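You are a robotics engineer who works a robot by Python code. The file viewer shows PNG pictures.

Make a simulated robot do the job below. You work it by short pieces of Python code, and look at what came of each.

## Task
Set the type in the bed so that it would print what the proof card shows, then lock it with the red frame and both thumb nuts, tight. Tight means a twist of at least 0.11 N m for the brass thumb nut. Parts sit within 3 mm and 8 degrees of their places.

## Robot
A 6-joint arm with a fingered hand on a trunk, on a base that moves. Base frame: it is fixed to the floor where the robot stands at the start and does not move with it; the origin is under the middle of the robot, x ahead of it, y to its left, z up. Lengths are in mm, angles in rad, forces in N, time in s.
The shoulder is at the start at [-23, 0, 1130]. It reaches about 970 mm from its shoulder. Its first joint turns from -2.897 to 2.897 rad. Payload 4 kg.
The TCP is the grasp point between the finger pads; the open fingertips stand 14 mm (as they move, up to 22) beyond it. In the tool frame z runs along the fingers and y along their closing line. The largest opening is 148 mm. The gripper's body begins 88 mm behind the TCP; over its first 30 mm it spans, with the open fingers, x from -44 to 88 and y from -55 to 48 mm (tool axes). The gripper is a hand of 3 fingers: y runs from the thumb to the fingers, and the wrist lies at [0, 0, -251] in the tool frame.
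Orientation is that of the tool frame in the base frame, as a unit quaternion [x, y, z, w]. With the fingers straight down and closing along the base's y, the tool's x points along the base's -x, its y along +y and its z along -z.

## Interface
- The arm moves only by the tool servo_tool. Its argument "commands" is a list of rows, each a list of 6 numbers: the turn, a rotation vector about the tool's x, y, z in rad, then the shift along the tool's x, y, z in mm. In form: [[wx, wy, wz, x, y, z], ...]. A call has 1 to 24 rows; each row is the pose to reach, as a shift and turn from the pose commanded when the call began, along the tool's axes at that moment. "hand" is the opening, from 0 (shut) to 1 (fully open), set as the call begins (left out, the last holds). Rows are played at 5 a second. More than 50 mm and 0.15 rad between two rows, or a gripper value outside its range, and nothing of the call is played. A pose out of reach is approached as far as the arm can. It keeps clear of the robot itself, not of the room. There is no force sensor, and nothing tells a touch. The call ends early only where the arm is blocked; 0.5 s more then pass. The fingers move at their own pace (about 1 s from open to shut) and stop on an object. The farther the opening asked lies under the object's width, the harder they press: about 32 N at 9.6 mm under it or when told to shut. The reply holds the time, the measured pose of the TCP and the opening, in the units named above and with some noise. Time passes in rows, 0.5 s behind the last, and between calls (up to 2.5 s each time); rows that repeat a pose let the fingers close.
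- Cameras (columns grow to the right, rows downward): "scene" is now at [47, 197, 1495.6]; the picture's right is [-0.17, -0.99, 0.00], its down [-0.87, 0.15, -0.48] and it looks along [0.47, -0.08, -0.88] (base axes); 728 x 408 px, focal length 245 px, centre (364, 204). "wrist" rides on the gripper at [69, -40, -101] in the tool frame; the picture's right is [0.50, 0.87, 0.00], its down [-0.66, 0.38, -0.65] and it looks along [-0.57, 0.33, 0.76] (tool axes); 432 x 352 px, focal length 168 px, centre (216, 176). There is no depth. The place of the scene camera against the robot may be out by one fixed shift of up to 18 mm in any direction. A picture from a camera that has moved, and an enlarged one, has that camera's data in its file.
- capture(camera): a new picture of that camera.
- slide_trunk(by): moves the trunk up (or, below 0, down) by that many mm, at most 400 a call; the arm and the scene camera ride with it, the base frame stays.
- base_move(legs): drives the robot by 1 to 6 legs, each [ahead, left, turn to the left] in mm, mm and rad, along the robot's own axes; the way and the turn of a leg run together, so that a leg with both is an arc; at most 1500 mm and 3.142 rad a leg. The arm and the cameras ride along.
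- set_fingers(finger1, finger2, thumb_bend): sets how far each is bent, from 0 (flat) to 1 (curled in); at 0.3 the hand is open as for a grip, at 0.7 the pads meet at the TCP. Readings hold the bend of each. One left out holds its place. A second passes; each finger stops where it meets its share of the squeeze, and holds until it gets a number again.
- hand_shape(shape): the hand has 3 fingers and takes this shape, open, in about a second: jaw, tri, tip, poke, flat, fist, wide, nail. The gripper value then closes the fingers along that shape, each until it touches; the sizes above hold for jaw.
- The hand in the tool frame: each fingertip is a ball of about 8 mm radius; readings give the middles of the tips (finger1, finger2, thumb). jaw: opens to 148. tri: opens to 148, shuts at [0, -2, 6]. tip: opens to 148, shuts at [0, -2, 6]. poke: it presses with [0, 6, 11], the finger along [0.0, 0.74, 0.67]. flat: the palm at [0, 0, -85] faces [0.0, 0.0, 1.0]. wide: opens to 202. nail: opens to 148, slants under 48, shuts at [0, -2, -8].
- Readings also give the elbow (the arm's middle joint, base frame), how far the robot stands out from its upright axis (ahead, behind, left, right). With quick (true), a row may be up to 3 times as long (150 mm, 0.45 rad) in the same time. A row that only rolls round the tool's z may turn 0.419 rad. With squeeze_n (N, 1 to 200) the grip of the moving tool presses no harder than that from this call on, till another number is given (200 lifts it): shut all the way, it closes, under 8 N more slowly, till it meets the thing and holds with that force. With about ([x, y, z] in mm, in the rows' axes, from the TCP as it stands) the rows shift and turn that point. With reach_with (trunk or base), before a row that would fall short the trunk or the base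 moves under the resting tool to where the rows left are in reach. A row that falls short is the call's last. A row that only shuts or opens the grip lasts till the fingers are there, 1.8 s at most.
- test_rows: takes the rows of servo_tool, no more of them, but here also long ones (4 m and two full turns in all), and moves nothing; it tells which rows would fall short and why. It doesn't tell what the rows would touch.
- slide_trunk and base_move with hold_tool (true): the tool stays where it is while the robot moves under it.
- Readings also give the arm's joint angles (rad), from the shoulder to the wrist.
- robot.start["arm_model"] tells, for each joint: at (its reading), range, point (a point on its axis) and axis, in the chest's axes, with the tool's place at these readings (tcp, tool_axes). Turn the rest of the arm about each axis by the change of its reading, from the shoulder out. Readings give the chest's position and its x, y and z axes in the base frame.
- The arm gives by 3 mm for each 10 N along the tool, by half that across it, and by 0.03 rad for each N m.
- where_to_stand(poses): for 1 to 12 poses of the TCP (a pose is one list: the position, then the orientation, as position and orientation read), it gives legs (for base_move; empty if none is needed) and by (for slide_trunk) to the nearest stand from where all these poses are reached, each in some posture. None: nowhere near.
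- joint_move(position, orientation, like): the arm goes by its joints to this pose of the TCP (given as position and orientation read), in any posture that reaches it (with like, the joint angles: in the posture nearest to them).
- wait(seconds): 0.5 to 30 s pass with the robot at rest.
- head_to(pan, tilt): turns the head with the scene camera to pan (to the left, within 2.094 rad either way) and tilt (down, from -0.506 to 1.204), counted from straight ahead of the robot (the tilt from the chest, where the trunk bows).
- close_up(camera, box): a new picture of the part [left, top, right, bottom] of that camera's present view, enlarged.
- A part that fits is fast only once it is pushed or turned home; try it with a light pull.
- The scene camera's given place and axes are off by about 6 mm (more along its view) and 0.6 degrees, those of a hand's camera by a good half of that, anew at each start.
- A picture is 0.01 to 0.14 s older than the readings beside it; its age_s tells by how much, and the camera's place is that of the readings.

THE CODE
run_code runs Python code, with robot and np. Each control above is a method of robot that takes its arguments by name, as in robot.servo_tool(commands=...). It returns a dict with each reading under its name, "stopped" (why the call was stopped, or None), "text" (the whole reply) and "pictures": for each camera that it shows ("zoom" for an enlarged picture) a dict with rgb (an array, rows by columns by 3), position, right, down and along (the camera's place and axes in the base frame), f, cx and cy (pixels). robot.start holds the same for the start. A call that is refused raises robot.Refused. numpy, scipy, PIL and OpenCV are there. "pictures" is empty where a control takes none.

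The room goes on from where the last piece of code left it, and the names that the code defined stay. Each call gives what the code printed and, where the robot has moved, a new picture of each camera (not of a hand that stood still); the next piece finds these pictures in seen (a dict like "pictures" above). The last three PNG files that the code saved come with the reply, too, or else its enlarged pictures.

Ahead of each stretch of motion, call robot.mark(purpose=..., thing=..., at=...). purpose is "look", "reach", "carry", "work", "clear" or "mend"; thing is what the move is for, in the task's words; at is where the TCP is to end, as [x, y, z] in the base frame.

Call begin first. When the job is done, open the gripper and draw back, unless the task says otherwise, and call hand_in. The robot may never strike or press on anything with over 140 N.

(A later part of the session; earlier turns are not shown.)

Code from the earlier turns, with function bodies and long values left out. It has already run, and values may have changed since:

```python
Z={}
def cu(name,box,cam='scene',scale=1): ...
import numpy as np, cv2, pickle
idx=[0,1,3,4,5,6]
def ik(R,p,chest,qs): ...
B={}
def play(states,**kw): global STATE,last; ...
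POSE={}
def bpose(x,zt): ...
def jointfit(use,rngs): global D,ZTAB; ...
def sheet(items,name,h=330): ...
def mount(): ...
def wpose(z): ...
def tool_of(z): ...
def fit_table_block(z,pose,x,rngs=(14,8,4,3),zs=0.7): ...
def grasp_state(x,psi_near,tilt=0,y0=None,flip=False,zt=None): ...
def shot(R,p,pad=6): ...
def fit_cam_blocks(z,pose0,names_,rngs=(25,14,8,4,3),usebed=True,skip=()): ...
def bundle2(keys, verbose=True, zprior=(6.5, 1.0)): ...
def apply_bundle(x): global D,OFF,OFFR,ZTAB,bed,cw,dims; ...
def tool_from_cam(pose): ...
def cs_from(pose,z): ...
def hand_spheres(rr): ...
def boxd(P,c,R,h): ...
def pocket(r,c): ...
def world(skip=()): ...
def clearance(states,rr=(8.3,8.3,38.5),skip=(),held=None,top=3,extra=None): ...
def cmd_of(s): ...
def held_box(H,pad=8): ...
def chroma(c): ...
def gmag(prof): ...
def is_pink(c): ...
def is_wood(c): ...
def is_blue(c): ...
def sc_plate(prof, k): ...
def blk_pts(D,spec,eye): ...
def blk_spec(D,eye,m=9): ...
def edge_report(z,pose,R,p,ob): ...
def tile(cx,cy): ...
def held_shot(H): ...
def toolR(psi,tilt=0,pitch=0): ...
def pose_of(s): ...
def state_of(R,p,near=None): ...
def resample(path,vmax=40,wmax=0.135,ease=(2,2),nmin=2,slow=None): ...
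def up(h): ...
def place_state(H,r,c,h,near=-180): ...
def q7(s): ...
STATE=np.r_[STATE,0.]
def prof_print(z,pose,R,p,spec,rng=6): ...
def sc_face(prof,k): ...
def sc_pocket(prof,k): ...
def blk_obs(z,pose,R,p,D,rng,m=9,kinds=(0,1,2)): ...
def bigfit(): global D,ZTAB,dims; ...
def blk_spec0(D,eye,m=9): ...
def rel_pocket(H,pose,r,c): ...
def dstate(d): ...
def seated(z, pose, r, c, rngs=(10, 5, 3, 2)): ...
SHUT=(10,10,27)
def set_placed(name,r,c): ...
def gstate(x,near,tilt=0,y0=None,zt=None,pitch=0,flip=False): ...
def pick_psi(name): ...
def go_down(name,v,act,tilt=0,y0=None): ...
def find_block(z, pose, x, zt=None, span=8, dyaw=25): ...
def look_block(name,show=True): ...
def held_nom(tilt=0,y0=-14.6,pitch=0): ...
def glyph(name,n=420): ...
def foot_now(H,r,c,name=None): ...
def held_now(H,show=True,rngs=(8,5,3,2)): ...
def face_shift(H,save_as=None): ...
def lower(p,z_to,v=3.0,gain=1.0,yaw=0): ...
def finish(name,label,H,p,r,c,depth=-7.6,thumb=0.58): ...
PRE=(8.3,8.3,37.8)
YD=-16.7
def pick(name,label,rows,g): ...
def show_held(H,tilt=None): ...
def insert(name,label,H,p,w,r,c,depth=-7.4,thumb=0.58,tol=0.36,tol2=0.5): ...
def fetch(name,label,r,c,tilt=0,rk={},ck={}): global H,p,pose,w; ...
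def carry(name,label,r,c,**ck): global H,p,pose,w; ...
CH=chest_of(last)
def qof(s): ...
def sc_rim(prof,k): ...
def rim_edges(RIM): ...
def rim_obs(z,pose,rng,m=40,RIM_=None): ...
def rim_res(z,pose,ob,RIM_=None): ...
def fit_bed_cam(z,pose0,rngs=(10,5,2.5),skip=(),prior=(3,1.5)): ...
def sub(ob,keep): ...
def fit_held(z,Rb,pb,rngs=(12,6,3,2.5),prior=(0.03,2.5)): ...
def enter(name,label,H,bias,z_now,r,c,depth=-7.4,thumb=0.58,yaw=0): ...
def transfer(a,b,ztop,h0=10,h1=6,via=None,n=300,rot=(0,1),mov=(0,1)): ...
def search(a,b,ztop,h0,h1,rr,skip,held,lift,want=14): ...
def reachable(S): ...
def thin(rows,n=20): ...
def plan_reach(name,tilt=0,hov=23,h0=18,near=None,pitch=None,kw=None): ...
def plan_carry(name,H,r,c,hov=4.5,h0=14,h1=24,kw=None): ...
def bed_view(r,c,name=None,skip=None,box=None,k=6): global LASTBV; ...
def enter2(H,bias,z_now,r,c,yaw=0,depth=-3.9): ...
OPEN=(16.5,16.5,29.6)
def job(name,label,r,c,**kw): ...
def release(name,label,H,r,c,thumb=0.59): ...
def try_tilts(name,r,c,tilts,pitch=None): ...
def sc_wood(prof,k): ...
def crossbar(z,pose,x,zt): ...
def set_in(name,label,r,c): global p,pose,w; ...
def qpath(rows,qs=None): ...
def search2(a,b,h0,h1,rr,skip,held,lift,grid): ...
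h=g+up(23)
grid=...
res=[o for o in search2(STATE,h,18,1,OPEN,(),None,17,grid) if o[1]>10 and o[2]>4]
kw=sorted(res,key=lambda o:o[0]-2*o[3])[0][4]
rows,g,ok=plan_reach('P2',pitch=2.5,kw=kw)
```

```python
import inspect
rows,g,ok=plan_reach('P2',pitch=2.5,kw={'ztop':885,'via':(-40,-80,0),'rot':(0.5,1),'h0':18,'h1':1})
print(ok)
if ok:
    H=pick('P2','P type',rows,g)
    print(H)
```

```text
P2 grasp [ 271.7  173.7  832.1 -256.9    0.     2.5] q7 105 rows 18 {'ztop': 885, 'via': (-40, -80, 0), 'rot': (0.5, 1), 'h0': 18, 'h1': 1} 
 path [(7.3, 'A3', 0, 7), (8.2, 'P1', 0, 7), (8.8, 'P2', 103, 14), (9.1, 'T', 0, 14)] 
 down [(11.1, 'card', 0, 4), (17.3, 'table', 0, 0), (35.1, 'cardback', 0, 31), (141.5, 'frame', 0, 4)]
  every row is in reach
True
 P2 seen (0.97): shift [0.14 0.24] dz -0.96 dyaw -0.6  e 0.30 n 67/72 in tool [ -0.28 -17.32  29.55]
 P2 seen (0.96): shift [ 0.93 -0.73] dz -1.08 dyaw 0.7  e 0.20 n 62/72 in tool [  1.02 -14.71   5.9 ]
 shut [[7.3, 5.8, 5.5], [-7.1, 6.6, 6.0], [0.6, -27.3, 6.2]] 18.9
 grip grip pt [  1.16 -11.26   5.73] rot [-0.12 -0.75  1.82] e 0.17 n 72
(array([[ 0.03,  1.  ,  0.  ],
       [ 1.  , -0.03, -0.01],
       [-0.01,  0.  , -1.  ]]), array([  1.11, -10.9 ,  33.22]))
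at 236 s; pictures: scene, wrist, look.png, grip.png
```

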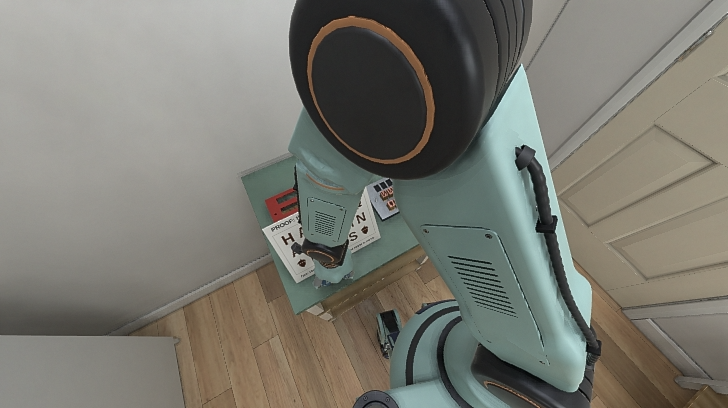

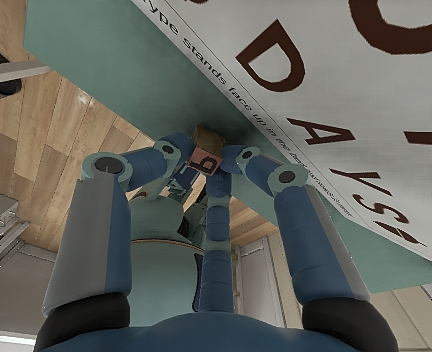

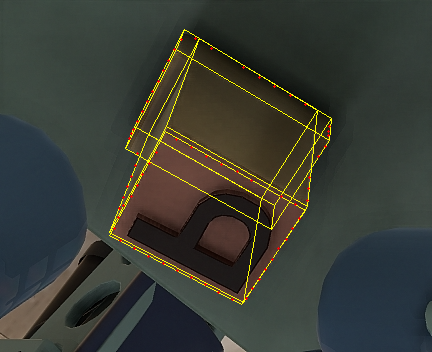

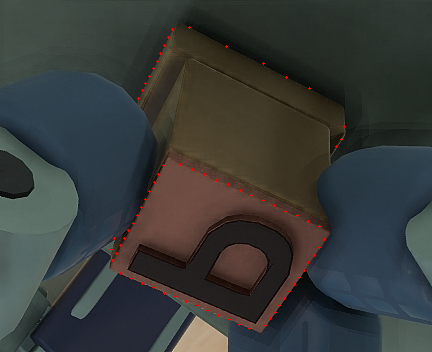

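```python
import itertools
b=place_state(H,2,3,4.5)
print(np.round(STATE,1),np.round(b,1))
grid=[dict(ztop=zt,via=v,rot=ro) for zt in (880,890) for v in [(-40,-50,0),(-40,-80,0),(-60,-80,0),(-60,-50,0)] for ro in [(0,0.5),(0.05,0.6),(0.1,0.8)]]
try:
    res=search2(STATE,b,14,24,SHUT,('P2','table'),H,8,grid)
    print(res)
except Exception as e:
    import traceback; traceback.print_exc()
```

```text
[ 270.8  176.1  831.7 -257.9    0.     2.5] [ 464.  -111.3  857.2 -182.3    0.1    0.8]
[(np.float64(426.55516665658985), -4.1, 3.2, np.float64(315.7640669746868), {'ztop': 880, 'via': (-40, -50, 0), 'rot': (0, 0.5), 'h0': 14, 'h1': 24}), (np.float64(426.55516665658985), -4.3, 3.2, np.float64(315.7640669746868), {'ztop': 880, 'via': (-40, -50, 0), 'rot': (0.05, 0.6), 'h0': 14, 'h1': 24}), (np.float64(426.55516665658985), -6.0, 3.2, np.float64(315.7640669746868), {'ztop': 880, 'via': (-40, -50, 0), 'rot': (0.1, 0.8), 'h0': 14, 'h1': 24}), (np.float64(443.8258376219983), 11.6, 3.2, np.float64(311.5712362697892), {'ztop': 880, 'via': (-40, -80, 0), 'rot': (0, 0.5), 'h0': 14, 'h1': 24}), (np.float64(443.8258376219983), 8.5, 3.2, np.float64(311.5712362697892), {'ztop': 880, 'via': (-40, -80, 0), 'rot': (0.05, 0.6), 'h0': 14, 'h1': 24}), (np.float64(443.8258376219983), 6.8, 3.2, np.float64(311.5712362697892), {'ztop': 880, 'via': (-40, -80, 0), 'rot': (0.1, 0.8), 'h0': 14, 'h1': 24}), (np.float64(459.977518809394), 15.6, 3.2, np.float64(298.1886917886702), {'ztop': 880, 'via': (-60, -80, 0), 'rot': (0, 0.5), 'h0': 14, 'h1': 24}), (np.float64(459.977518809394), 15.6, 3.2, np.float64(298.1886917886702), {'ztop': 880, 'via': (-60, -80, 0), 'rot': (0.05, 0.6), 'h0': 14, 'h1': 24}), (np.float64(459.977518809394), 15.6, 3.2, np.float64(298.1886917886702), {'ztop': 880, 'via': (-60, -80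, 0), 'rot': (0.1, 0.8), 'h0': 14, 'h1': 24}), (np.float64(441.2688918228891), 9.5, 3.2, np.float64(301.88482272114), {'ztop': 880, 'via': (-60, -50, 0), 'rot': (0, 0.5), 'h0': 14, 'h1': 24}), (np.float64(441.2688918228891), 9.3, 3.2, np.float64(301.88482272114), {'ztop': 880, 'via': (-60, -50, 0), 'rot': (0.05, 0.6), 'h0': 14, 'h1': 24}), (np.float64(441.2688918228891), 7.9, 3.2, np.float64(301.88482272114), {'ztop': 880, 'via': (-60, -50, 0), 'rot': (0.1, 0.8), 'h0': 14, 'h1': 24}), (np.float64(434.13720387356904), -0.3, 6.9, np.float64(315.7640669746868), {'ztop': 890, 'via': (-40, -50, 0), 'rot': (0, 0.5), 'h0': 14, 'h1': 24}), (np.float64(434.13720387356904), -1.1, 6.9, np.float64(315.7640669746868), {'ztop': 890, 'via': (-40, -50, 0), 'rot': (0.05, 0.6), 'h0': 14, 'h1': 24}), (np.float64(434.13720387356904), -3.0, 6.9, np.float64(315.7640669746868), {'ztop': 890, 'via': (-40, -50, 0), 'rot': (0.1, 0.8), 'h0': 14, 'h1': 24}), (np.float64(451.03759806674447), 15.6, 6.8, np.float64(311.5712362697892), {'ztop': 890, 'via': (-40, -80, 0), 'rot': (0, 0.5), 'h0': 14, 'h1': 24}), (np.float64(451.03759806674447), 12.5, 6.8, np.float64(311.5712362697892), {'ztop': 890, 'via': (-40, -80, 0), 'rot': (0.05, 0.6), 'h0': 14, 'h1': 24}), (np.float64(451.03759806674447), 10.6, 6.8, np.float64(311.5712362697892), {'ztop': 890, 'via': (-40, -80, 0), 'rot': (0.1, 0.8), 'h0': 14, 'h1': 24}), (np.float64(466.95252478364307), 15.6, 6.8, np.float64(298.1886917886702), {'ztop': 890, 'via': (-60, -80, 0), 'rot': (0, 0.5), 'h0': 14, 'h1': 24}), (np.float64(466.95252478364307), 15.6, 6.8, np.float64(298.1886917886702), {'ztop': 890, 'via': (-60, -80, 0), 'rot': (0.05, 0.6), 'h0': 14, 'h1': 24}), (np.float64(466.95252478364307), 15.6, 6.8, np.float64(298.1886917886702), {'ztop': 890, 'via': (-60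, -80, 0), 'rot': (0.1, 0.8), 'h0': 14, 'h1': 24}), (np.float64(448.63142616632234), 13.0, 6.9, np.float64(301.88482272114), {'ztop': 890, 'via': (-60, -50, 0), 'rot': (0, 0.5), 'h0': 14, 'h1': 24}), (np.float64(448.63142616632234), 12.7, 6.9, np.float64(301.88482272114), {'ztop': 890, 'via': (-60, -50, 0), 'rot': (0.05, 0.6), 'h0': 14, 'h1': 24}), (np.float64(448.63142616632234), 11.5, 6.9, np.float64(301.88482272114), {'ztop': 890, 'via': (-60, -50, 0), 'rot': (0.1, 0.8), 'h0': 14, 'h1': 24})]
at 236 s; pictures: none, as the robot has not moved
```

```python
r=carry('P2','P type',2,3,kw={'ztop': 890, 'via': (-40, -80, 0), 'rot': (0, 0.5), 'h0': 14, 'h1': 24})
print(r)
```

```text
P2 to (2, 3) [ 463.9 -112.1  856.8 -182.3    0.1    0.8] rows 20 {'ztop': 890, 'via': (-40, -80, 0), 'rot': (0, 0.5), 'h0': 14, 'h1': 24} 
 path [(6.8, 'P1', 100, 39), (10.0, 'U2', 88, 36), (11.3, 'T', 88, 36), (12.2, 'M', 88, 38)] 
 down [(-2.9, 'P1', 5, 7), (-0.3, 'U2', 6, 15), (6.3, 'T', 6, 15), (7.1, 'M', 6, 15), (10.2, 'A3', 6, 9)]
  every row is in reach
 held grip pt [  1.36 -11.36   5.55] rot [-1.01 -0.84  1.5 ] e 0.18 n 73 [13, 8]
 weak bed fit [1.04 0.96 0.71 0.16 0.14 0.07]
 bed n 104 e 0.05 err [ 0.08  0.91 -0.75  0.17 -0.03  0.14] foot [-0.21 -0.12  3.56] [-0.91  0.07 -0.13]
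True
at 240 s; pictures: scene, wrist, h.png
```

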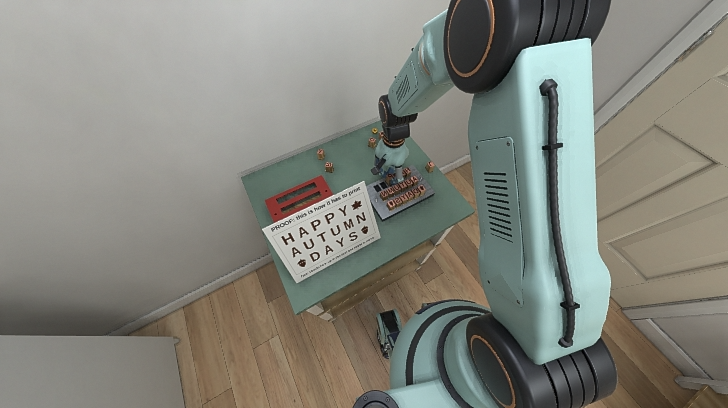

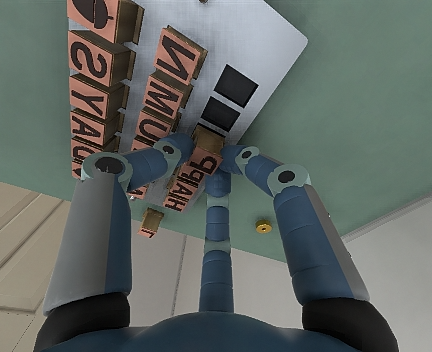

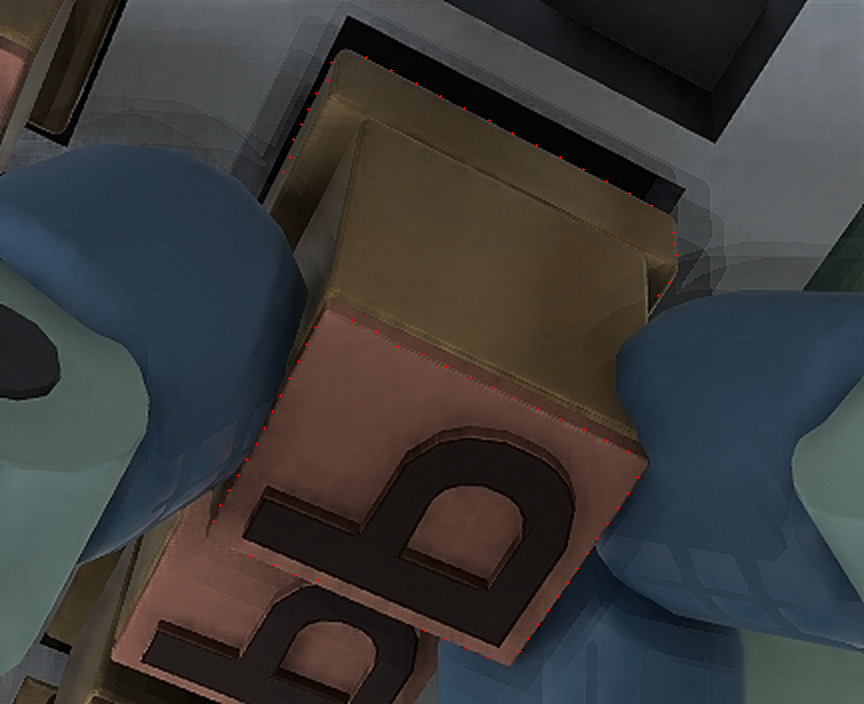

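```python
r=set_in('P2','P type',2,3); print(r)
```

```text
bed n 92 e 0.06 err [-0.05  0.71 -0.26  0.17 -0.01  0.09] foot [-0.13 -0.12 -4.47] [-0.9   0.02 -0.14]
 face moved [0.01 0.02] 44
 open [[13.6, 8.6, 6.6], [-13.9, 9.3, 6.3], [-0.6, -29.7, 6.2]] [0.65, 0.65, 0.58]
 weak bed fit [1.01 1.07 0.74 0.16 0.13 0.07]
 bed n 91 e 0.06 err [-0.11  0.73 -0.2   0.18 -0.01  0.1 ] foot [-0.2 -0.1 -4.4] [-0.9   0.03 -0.13]
 seated [-0.23 -0.06  1.01  0.01 -0.2  -8.67] 48 0.13
True
at 243 s; pictures: scene, wrist, h.png, rel.png
```

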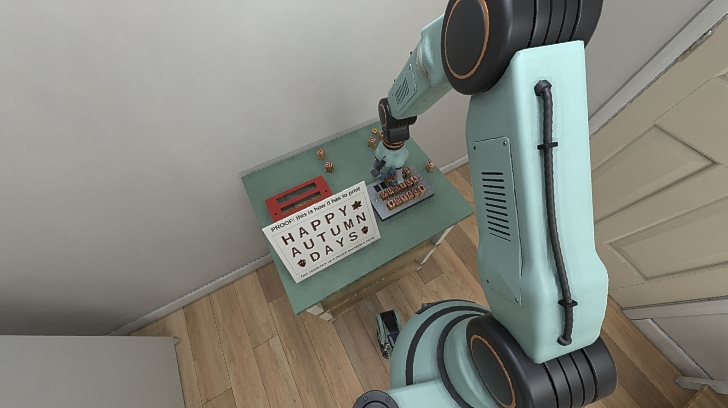

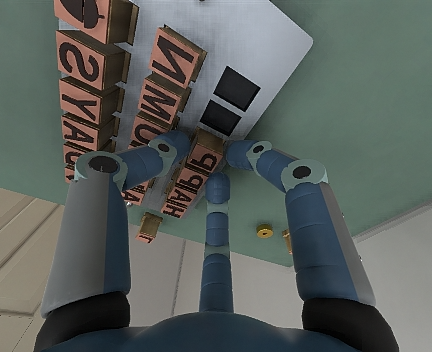

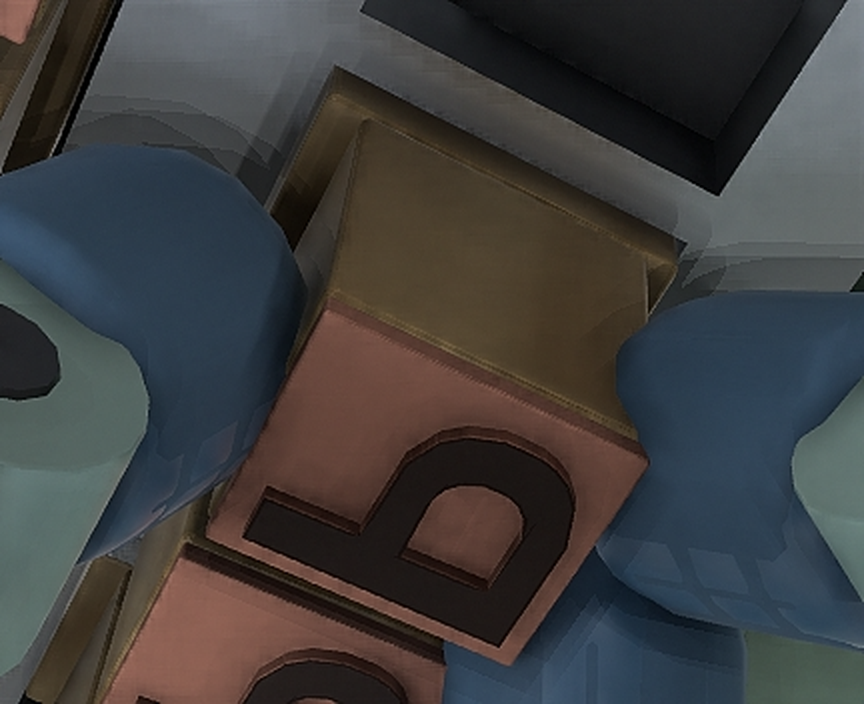

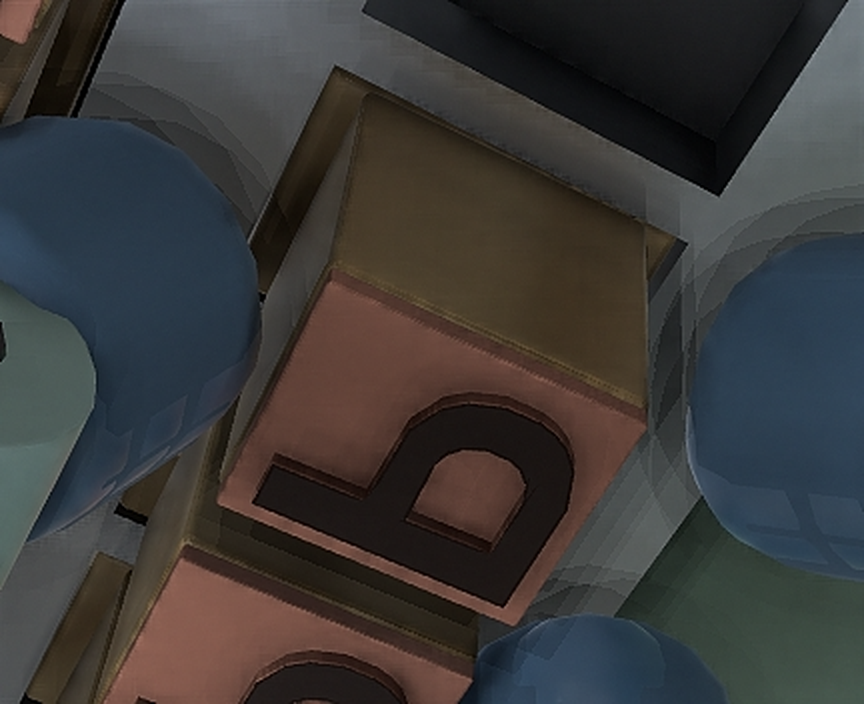

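```python
print(B['Y2'], B['leaf'])
for t in (6,7,8,9):
    rows,g,ok=plan_reach('Y2',tilt=t)
    print(t,ok)
```

```text
{'p': array([667.87,  26.56]), 'up': np.float64(-43.421174621582054), 'x': array([624.9 , 260.85,  -0.41]), 'views': ['a1']} {'p': array([ 633.95, -201.12]), 'up': np.float64(174.3159879684448), 'x': array([670.93,  28.31,   3.38]), 'views': ['a1', 'm0', 'm1', 'k1']}
Y2 grasp [ 688.2   24.   831.7 -223.3    6.     3.5] q7 42 rows 11 {'ztop': 882, 'h0': 18, 'h1': 1, 'via': (0, 0, 0), 'rot': (0, 1)} 
 path [(6.7, 'wall', 100, 4), (8.3, 'P1', 0, 7), (9.0, 'Y2', 103, 14), (9.1, 'P2', 0, 14)] 
 down [(10.9, 'wall', 0, 4), (16.1, 'table', 0, 7), (27.6, 'R', 0, 15), (62.4, 'frame', 0, 16)]
  every row is in reach
6 True
Y2 grasp [ 688.1   23.9  831.7 -223.3    7.     3.5] q7 42 rows 11 {'ztop': 882, 'h0': 18, 'h1': 1, 'via': (0, 0, 0), 'rot': (0, 1)} 
 path [(7.3, 'wall', 100, 4), (8.3, 'P1', 0, 7), (9.0, 'Y2', 103, 14), (9.1, 'P2', 0, 14)] 
 down [(11.5, 'wall', 0, 4), (16.0, 'table', 0, 7), (27.4, 'R', 0, 15), (62.2, 'frame', 0, 16)]
  every row is in reach
7 True
Y2 grasp [ 688.    23.8  831.7 -223.3    8.     3.5] q7 42 rows 11 {'ztop': 882, 'h0': 18, 'h1': 1, 'via': (0, 0, 0), 'rot': (0, 1)} 
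 path [(7.9, 'wall', 100, 4), (8.3, 'P1', 0, 7), (9.0, 'Y2', 103, 14), (9.1, 'P2', 0, 14)] 
 down [(12.1, 'wall', 0, 4), (15.8, 'table', 0, 7), (27.2, 'R', 0, 15), (62.0, 'frame', 0, 16)]
  every row is in reach
8 True
Y2 grasp [ 688.    23.8  831.7 -223.3    9.     3.5] q7 41 rows 11 {'ztop': 882, 'h0': 18, 'h1': 1, 'via': (0, 0, 0), 'rot': (0, 1)} 
 path [(8.3, 'P1', 0, 7), (8.6, 'wall', 100, 4), (9.0, 'Y2', 103, 14), (9.1, 'P2', 0, 14)] 
 down [(12.8, 'wall', 0, 4), (15.7, 'table', 0, 7), (27.0, 'R', 0, 15), (61.8, 'frame', 0, 16)]
  every row is in reach
9 True
at 243 s; pictures: scene, wrist
```

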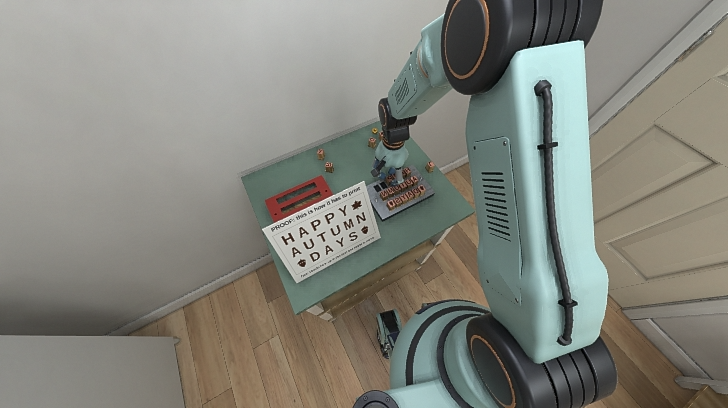

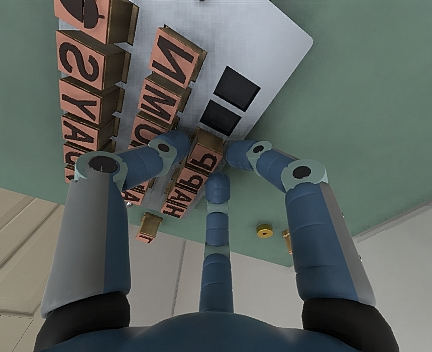

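```python
z=cu('y2chk',[300,130,360,185])
print(z.keys())
```

```text
y2chk 7.42 times; it has an f, cx and cy of its own 1820.5 616.2 548.9
dict_keys(['position', 'right', 'down', 'along', 'f', 'cx', 'cy', 'age_s', 'rgb'])
at 243 s; pictures: y2chk.png
```

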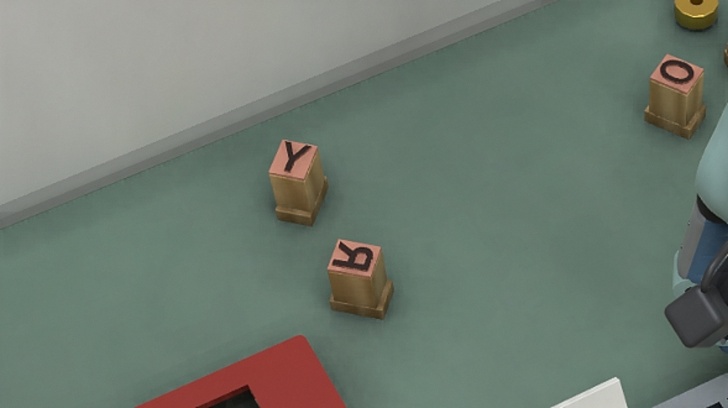

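```python
rows,g,ok=plan_reach('Y2',tilt=7)
if ok:
    H=pick('Y2','Y type',rows,g)
    print(H)
    rr_=plan_carry('Y2',H,2,4)
```

```text
Y2 grasp [ 688.1   23.9  831.7 -223.3    7.     3.5] q7 42 rows 11 {'ztop': 882, 'h0': 18, 'h1': 1, 'via': (0, 0, 0), 'rot': (0, 1)} 
 path [(7.3, 'wall', 100, 4), (8.3, 'P1', 0, 7), (9.0, 'Y2', 103, 14), (9.1, 'P2', 0, 14)] 
 down [(11.5, 'wall', 0, 4), (16.0, 'table', 0, 7), (27.4, 'R', 0, 15), (62.2, 'frame', 0, 16)]
  every row is in reach
 Y2 seen (1.00): shift [-0.05 -0.6 ] dz 0.00 dyaw 0.1  e 0.30 n 60/71 in tool [ -3.06 -15.73  29.88]
 Y2 seen (1.00): shift [-0.21  0.56] dz -1.49 dyaw 0.0  e 0.24 n 70/72 in tool [  0.56 -14.99   5.54]
 shut [[7.8, 6.3, 6.8], [-7.2, 6.1, 6.3], [0.0, -27.2, 6.2]] 18.3
 grip grip pt [  0.82 -11.1    4.96] rot [-7.11 -1.38  1.24] e 0.10 n 74
(array([[ 0.02,  0.99,  0.12],
       [ 1.  , -0.02, -0.03],
       [-0.02,  0.12, -0.99]]), array([ -2.58, -10.4 ,  32.25]))
Y2 to (2, 4) [ 464.   -89.6  855.8 -181.7    7.1    1.5] rows 13 {'ztop': 892, 'h0': 14, 'h1': 24, 'via': (-30, -25, 0), 'rot': (0, 1)} 
 path [(7.0, 'P2', 100, 39), (11.8, 'wall', 0, 4), (17.5, 'M', 100, 36), (18.6, 'N', 100, 38)] 
 down [(-2.6, 'P2', 4, 7), (-0.7, 'M', 6, 15), (5.2, 'U2', 6, 15), (7.7, 'P1', 6, 9), (7.8, 'N', 6, 15)]
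  every row is in reach
at 250 s; pictures: scene, wrist, look.png, grip.png
```

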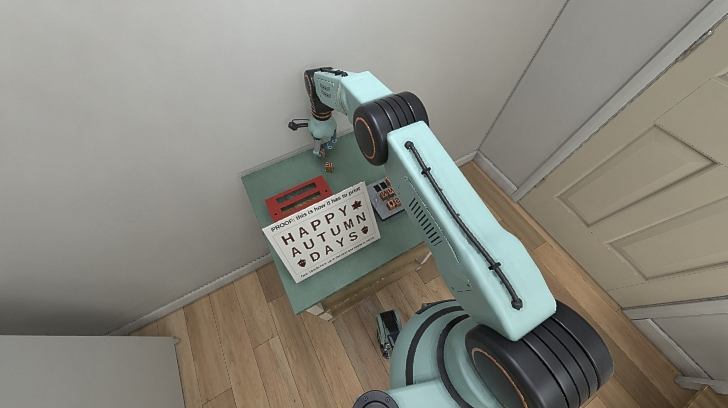

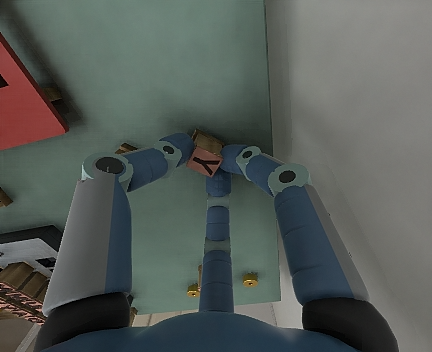

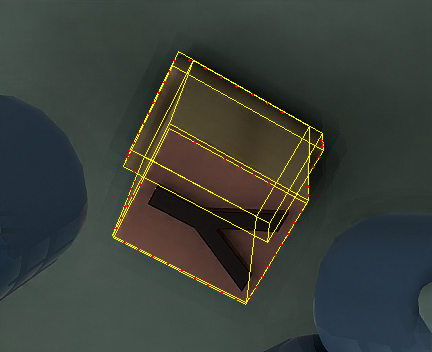

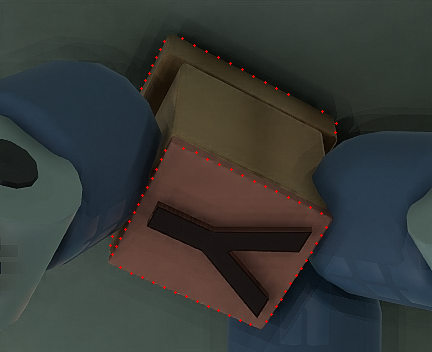

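```python
zf=cu('fr_side',[0,40,108,190],'wrist',2)
zn=cu('nuts_side',[180,255,270,310],'wrist',2)
zs=cu('fr_scene',[258,168,342,228],'scene',2)
```

```text
fr_side 2.35 times; it has an f, cx and cy of its own 394.4 506.9 319.1
nuts_side 4.80 times; it has an f, cx and cy of its own 806.8 172.8 -335.2
fr_scene 6.80 times; it has an f, cx and cy of its own 1668.8 799.2 244.8
at 250 s; pictures: fr_side.png, nuts_side.png, fr_scene.png
```

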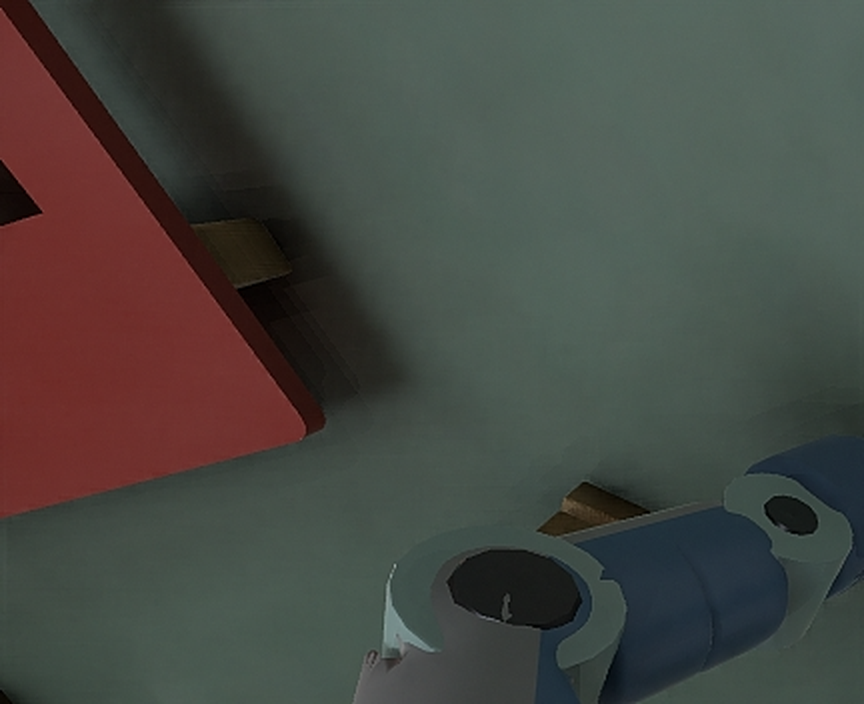

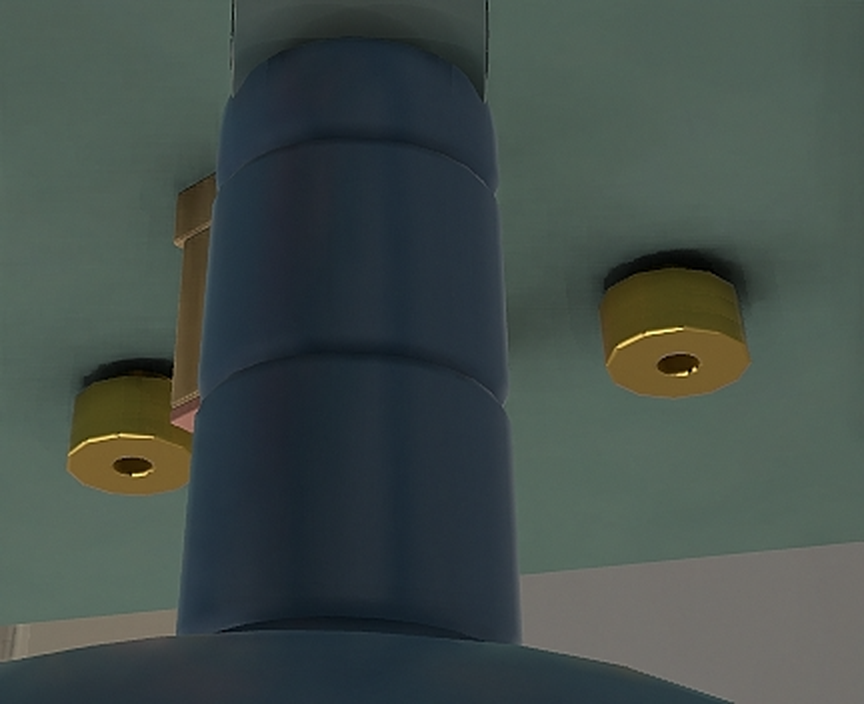

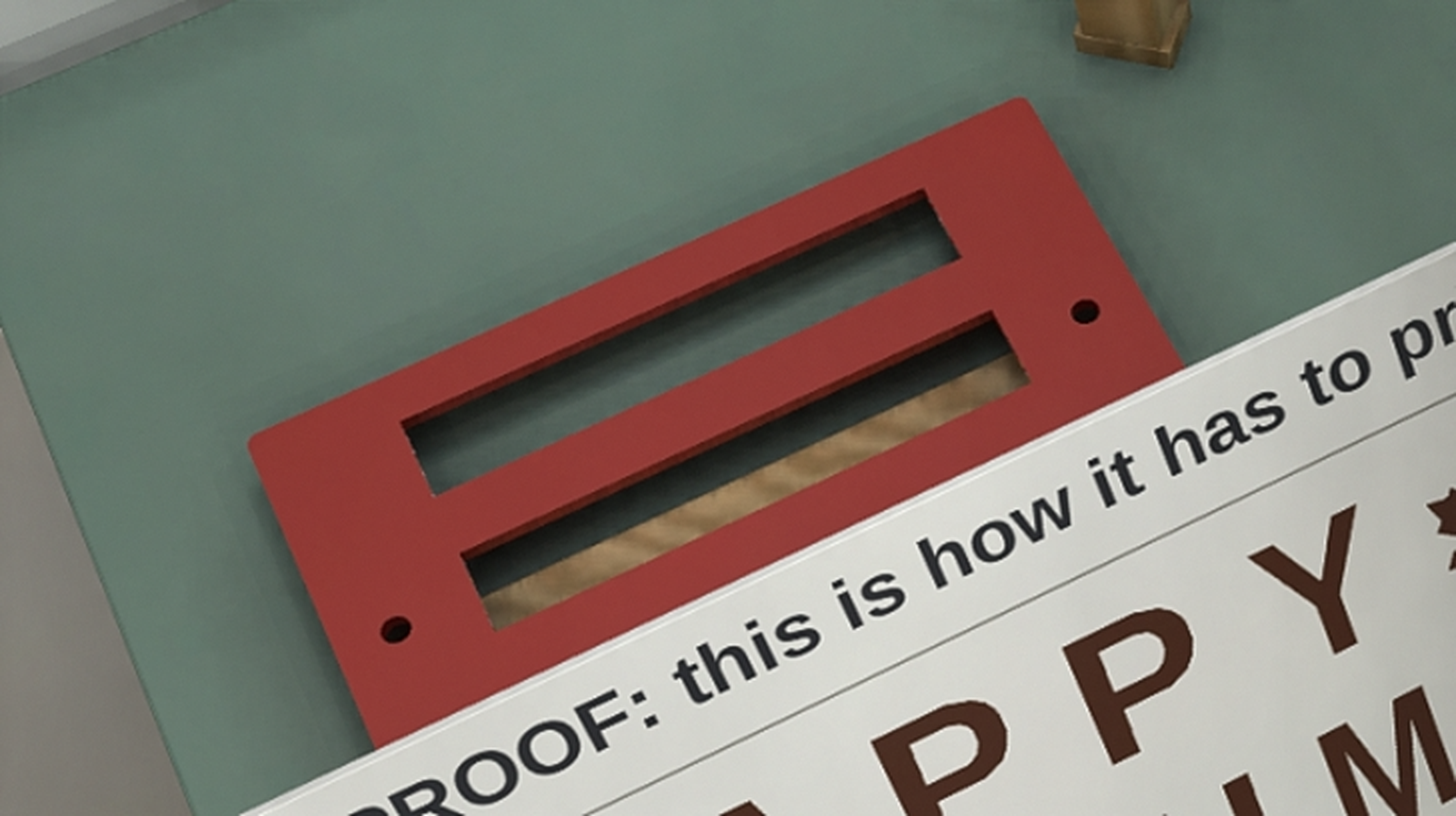

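```python
print(list(Z.keys())[-8:], list(POSE.keys())[-8:])
zf2=cu('fr_side2',[0,0,108,88],'wrist',1)
zf3=cu('fr_side3',[0,88,108,176],'wrist',1)
zn2=cu('nutB_side',[232,265,268,295],'wrist',1)
r=carry('Y2','Y type',2,4); print(r)
```

```text
['m10', 'sx', 'm11', 'th', 'y2chk', 'fr_side', 'nuts_side', 'fr_scene'] ['m5', 'h2', 'm6', 'm7', 'm8', 'm9', 'm10', 'm11']
fr_side2 4.00 times; it has an f, cx and cy of its own 672.3 864.0 704.0
fr_side3 4.00 times; it has an f, cx and cy of its own 672.3 864.0 352.0
nutB_side 11.73 times; it has an f, cx and cy of its own 1972.2 -182.9 -1044.3
Y2 to (2, 4) [ 464.   -89.6  855.8 -181.7    7.1    1.5] rows 13 {'ztop': 892, 'h0': 14, 'h1': 24, 'via': (-30, -25, 0), 'rot': (0, 1)} 
 path [(7.0, 'P2', 100, 39), (11.8, 'wall', 0, 4), (17.5, 'M', 100, 36), (18.6, 'N', 100, 38)] 
 down [(-2.6, 'P2', 4, 7), (-0.7, 'M', 6, 15), (5.2, 'U2', 6, 15), (7.7, 'P1', 6, 9), (7.8, 'N', 6, 15)]
  every row is in reach
 held grip pt [  1.19 -11.34   4.8 ] rot [-7.23 -1.89  1.9 ] e 0.22 n 74 [13, 5]
 weak bed fit [0.94 0.94 0.71 0.17 0.14 0.04]
 bed n 96 e 0.05 err [-0.57  0.35 -0.21  0.1   0.23  0.05] foot [-0.7   0.    4.13] [ 0.11 -0.5   0.72]
True
at 253 s; pictures: scene, wrist, fr_side3.png, nutB_side.png, h.png
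```

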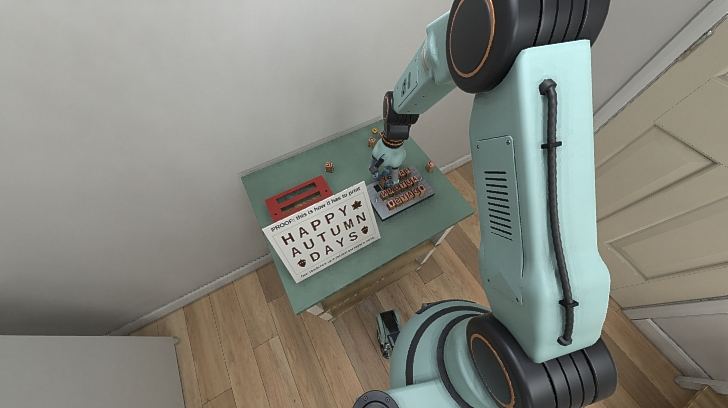

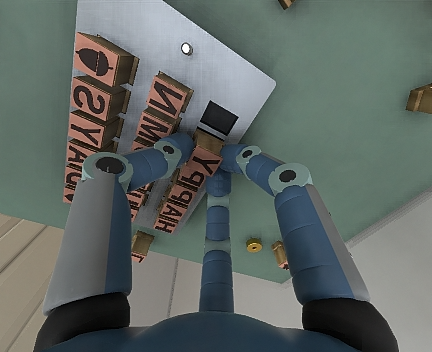

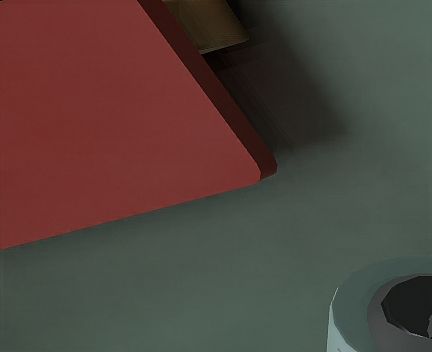

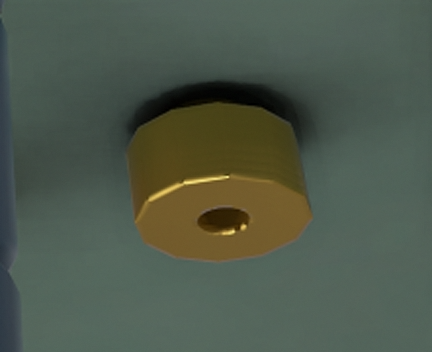

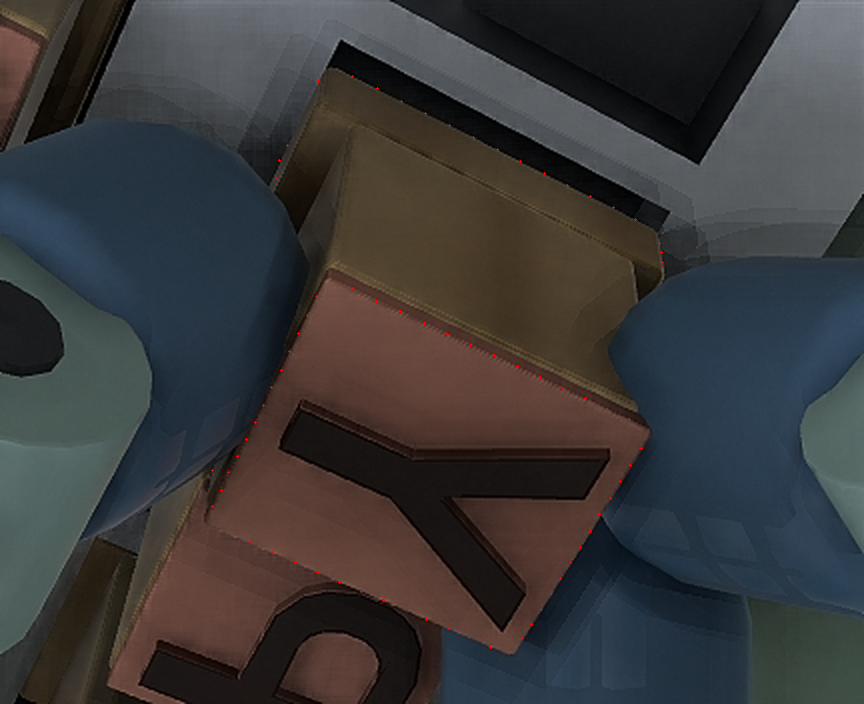

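```python
zst=cu('studL_top',[168,32,204,62],'wrist',1)
r=set_in('Y2','Y type',2,4); print(r)
```

```text
studL_top 11.73 times; it has an f, cx and cy of its own 1972.2 568.0 1689.6
 weak bed fit [1.   0.99 0.76 0.18 0.15 0.04]
 bed n 97 e 0.04 err [-0.6   0.5   0.23  0.17  0.21  0.05] foot [-0.39  0.09  1.73] [ 0.08 -0.5   0.18]
 weak bed fit [1.01 0.97 0.76 0.17 0.14 0.04]
 bed n 85 e 0.04 err [-0.68  0.63  0.32  0.2   0.22  0.11] foot [-0.37  0.07 -3.87] [ 0.1  -0.45  0.2 ]
 face moved [-0.    0.03] 44
 open [[13.9, 9.3, 6.4], [-12.8, 8.4, 5.7], [-0.6, -32.1, 6.9]] [0.65, 0.66, 0.58]
 weak bed fit [1.03 0.96 0.77 0.16 0.15 0.04]
 bed n 84 e 0.05 err [-0.68  0.61  0.6   0.19  0.22  0.1 ] foot [-0.36  0.06 -3.59] [ 0.1  -0.46  0.2 ]
 seated [-0.22 -0.33  0.32 -0.   -0.17 -8.6 ] 48 0.11
True
at 255 s; pictures: scene, wrist, studL_top.png, h.png, rel.png
```

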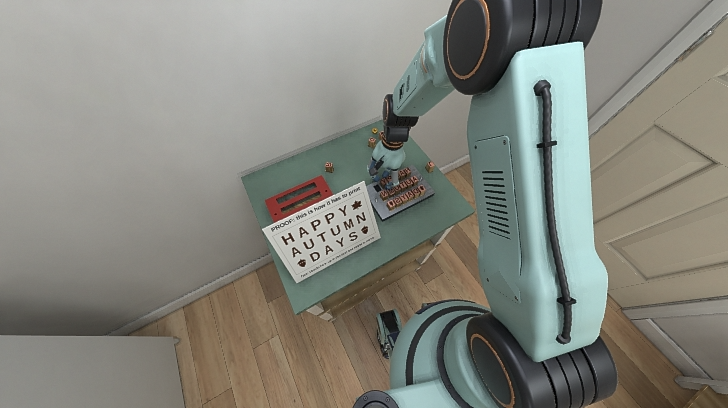

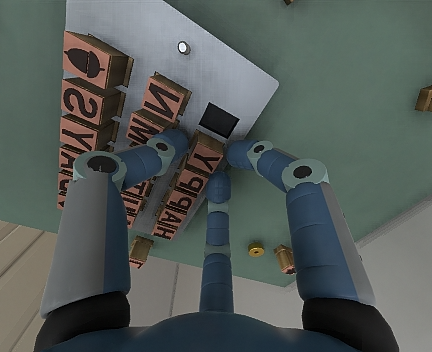

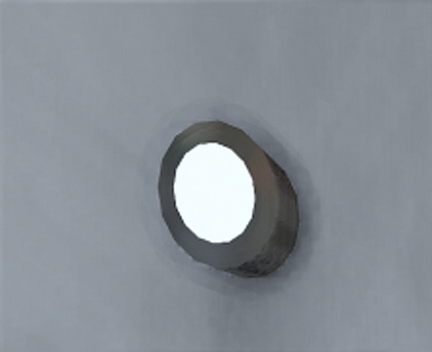

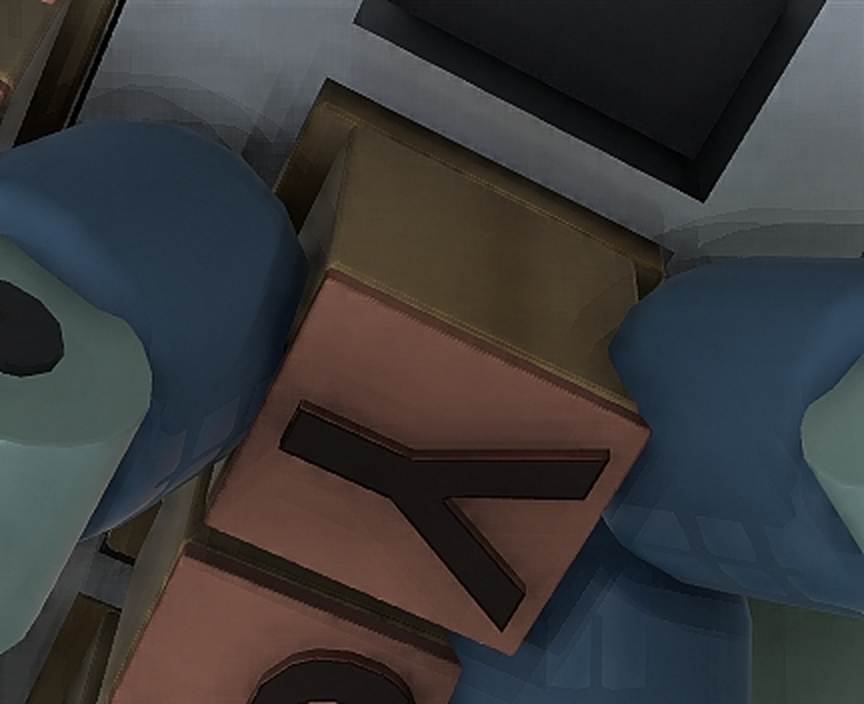

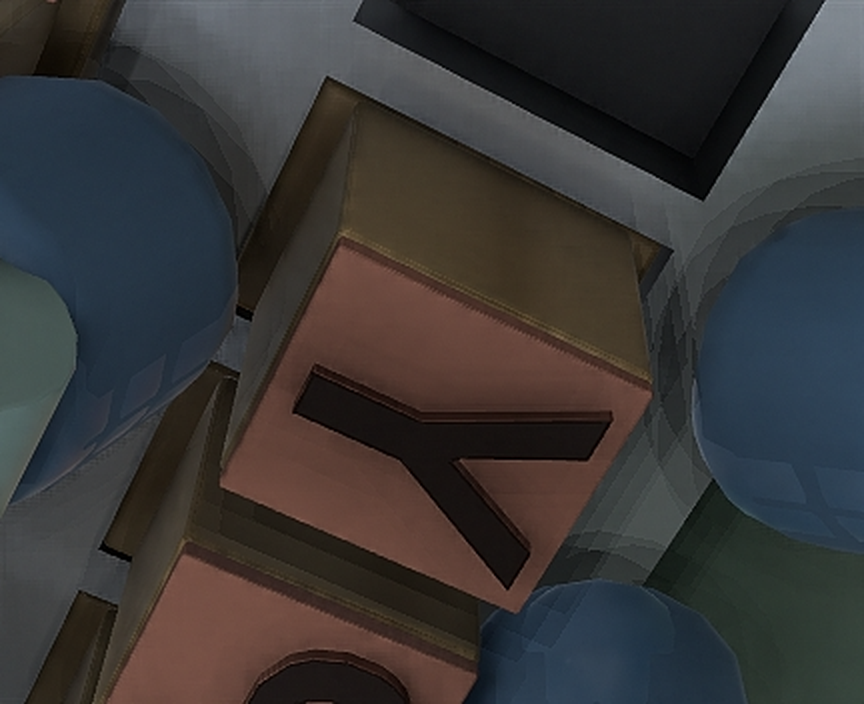

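```python
GH=26.5
for t in (0,1,2):
    rows,g,ok=plan_reach('leaf',tilt=t,pitch=8)
    print(t,ok)
zc=cu('card_chk',[280,185,385,275],'scene',1)
zl=cu('leaf_chk',[362,120,398,152],'scene',1)
```

```text
leaf grasp [ 624.3 -196.6  829.4 -366.     0.     8. ] q7 168 rows 28 {'ztop': 882, 'h0': 18, 'h1': 1, 'via': (0, 0, 0), 'rot': (0, 1)} 
 path [(5.8, 'P2', 0, 7), (7.4, 'Y2', 0, 7), (9.0, 'leaf', 103, 14), (9.1, 'M', 0, 14)] 
 down [(7.2, 'nutA', 0, 0), (9.8, 'O', 0, 9), (11.0, 'nutB', 0, 14), (14.2, 'table', 0, 0)]
  every row is in reach
0 True
leaf grasp [ 624.3 -196.5  829.4 -366.     1.     8. ] q7 168 rows 28 {'ztop': 882, 'h0': 18, 'h1': 1, 'via': (0, 0, 0), 'rot': (0, 1)} 
 path [(5.8, 'P2', 0, 7), (7.4, 'Y2', 0, 7), (9.0, 'leaf', 103, 14), (9.1, 'M', 0, 14)] 
 down [(7.3, 'nutA', 0, 0), (9.4, 'O', 0, 9), (11.0, 'nutB', 0, 14), (14.1, 'table', 0, 7)]
  every row is in reach
1 True
leaf grasp [ 624.3 -196.4  829.4 -366.     2.     8. ] q7 169 rows 28 {'ztop': 882, 'h0': 18, 'h1': 1, 'via': (0, 0, 0), 'rot': (0, 1)} 
 path [(5.8, 'P2', 0, 7), (7.4, 'Y2', 0, 7), (9.0, 'leaf', 103, 14), (9.1, 'M', 0, 14)] 
 down [(7.4, 'nutA', 0, 0), (9.1, 'O', 0, 9), (11.0, 'nutB', 0, 14), (14.0, 'table', 0, 7)]
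  every row is in reach
2 True
card_chk 4.53 times; it has an f, cx and cy of its own 1112.5 506.8 86.1
leaf_chk 12.75 times; it has an f, cx and cy of its own 3129.0 160.0 1071.0
at 255 s; pictures: scene, wrist, card_chk.png, leaf_chk.png
```

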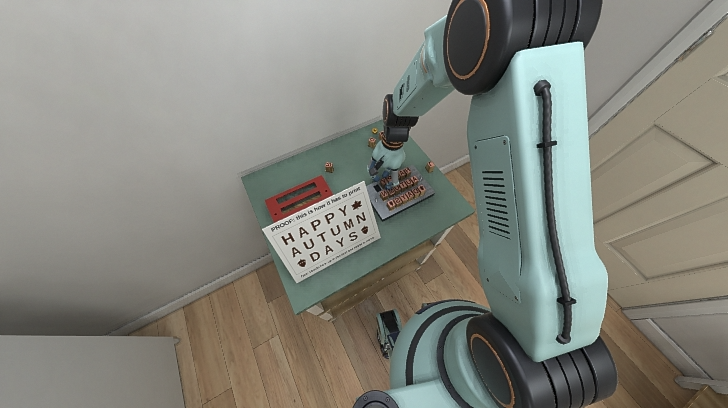

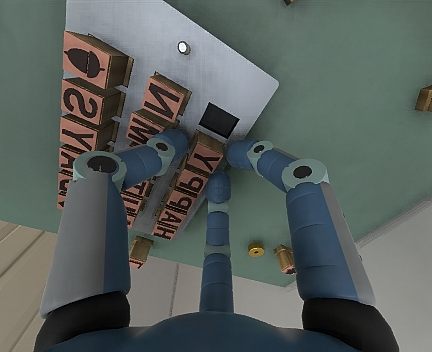

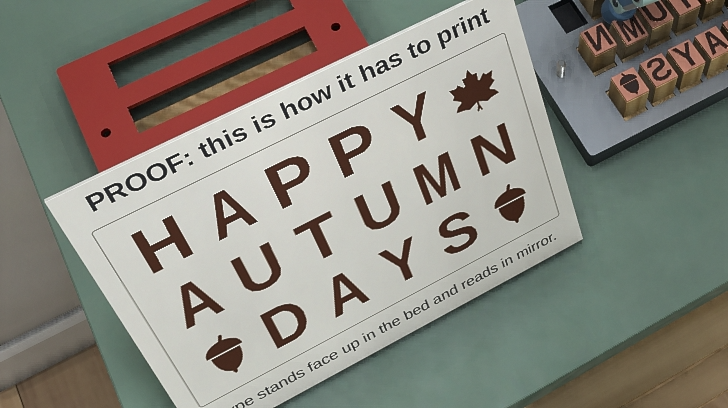

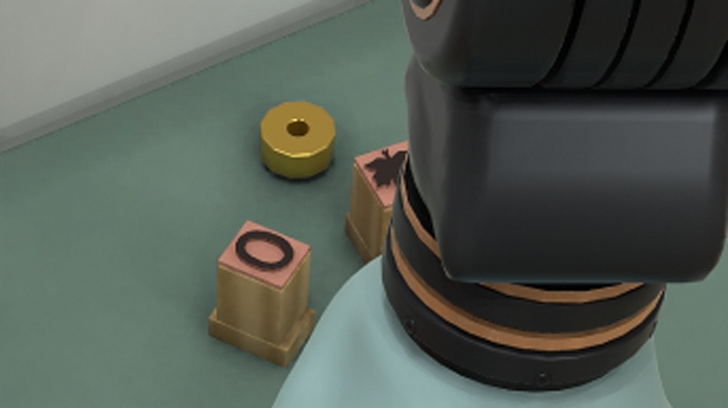

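```python
rows,g,ok=plan_reach('leaf',tilt=1,pitch=8)
if ok:
    H=pick('leaf','leaf type',rows,g)
    print(H)
    rr_=plan_carry('leaf',H,2,5)
```

```text
leaf grasp [ 624.3 -196.5  829.4 -366.     1.     8. ] q7 168 rows 28 {'ztop': 882, 'h0': 18, 'h1': 1, 'via': (0, 0, 0), 'rot': (0, 1)} 
 path [(5.8, 'P2', 0, 7), (7.4, 'Y2', 0, 7), (9.0, 'leaf', 103, 14), (9.1, 'M', 0, 14)] 
 down [(7.3, 'nutA', 0, 0), (9.4, 'O', 0, 9), (11.0, 'nutB', 0, 14), (14.1, 'table', 0, 7)]
  every row is in reach
 leaf seen (0.96): shift [0.37 0.9 ] dz -0.03 dyaw -0.2  e 0.36 n 48/64 in tool [ -0.8  -13.39  28.27]
 leaf seen (0.99): shift [-0.92 -1.93] dz 0.06 dyaw 0.1  e 0.39 n 49/65 in tool [  0.08 -15.4    6.24]
 shut [[6.4, 6.5, 6.4], [-6.6, 6.5, 6.4], [0.4, -26.6, 5.8]] 19.2
 grip grip pt [ -0.18 -10.82   5.63] rot [-1.02 -4.34 -0.52] e 0.14 n 60
(array([[-0.01,  1.  ,  0.02],
       [ 1.  ,  0.01, -0.08],
       [-0.08,  0.02, -1.  ]]), array([-0.67, -8.82, 32.05]))
leaf to (2, 5) [ 464.2  -65.1  855.  -180.     1.     4.3] rows 30 {'ztop': 892, 'h0': 14, 'h1': 24, 'via': (0, 0, 0), 'rot': (0, 1)} 
 path [(7.0, 'Y2', 100, 39), (8.6, 'card', 100, 31), (10.7, 'O', 0, 8), (16.1, 'nutA', 0, 0)] 
 down [(-1.9, 'Y2', 4, 7), (0.1, 'N', 6, 15), (5.3, 'card', 1, 31), (6.8, 'M', 6, 15), (8.4, 'bed', 6, 7)]
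  every row is in reach
at 266 s; pictures: scene, wrist, look.png, grip.png
```

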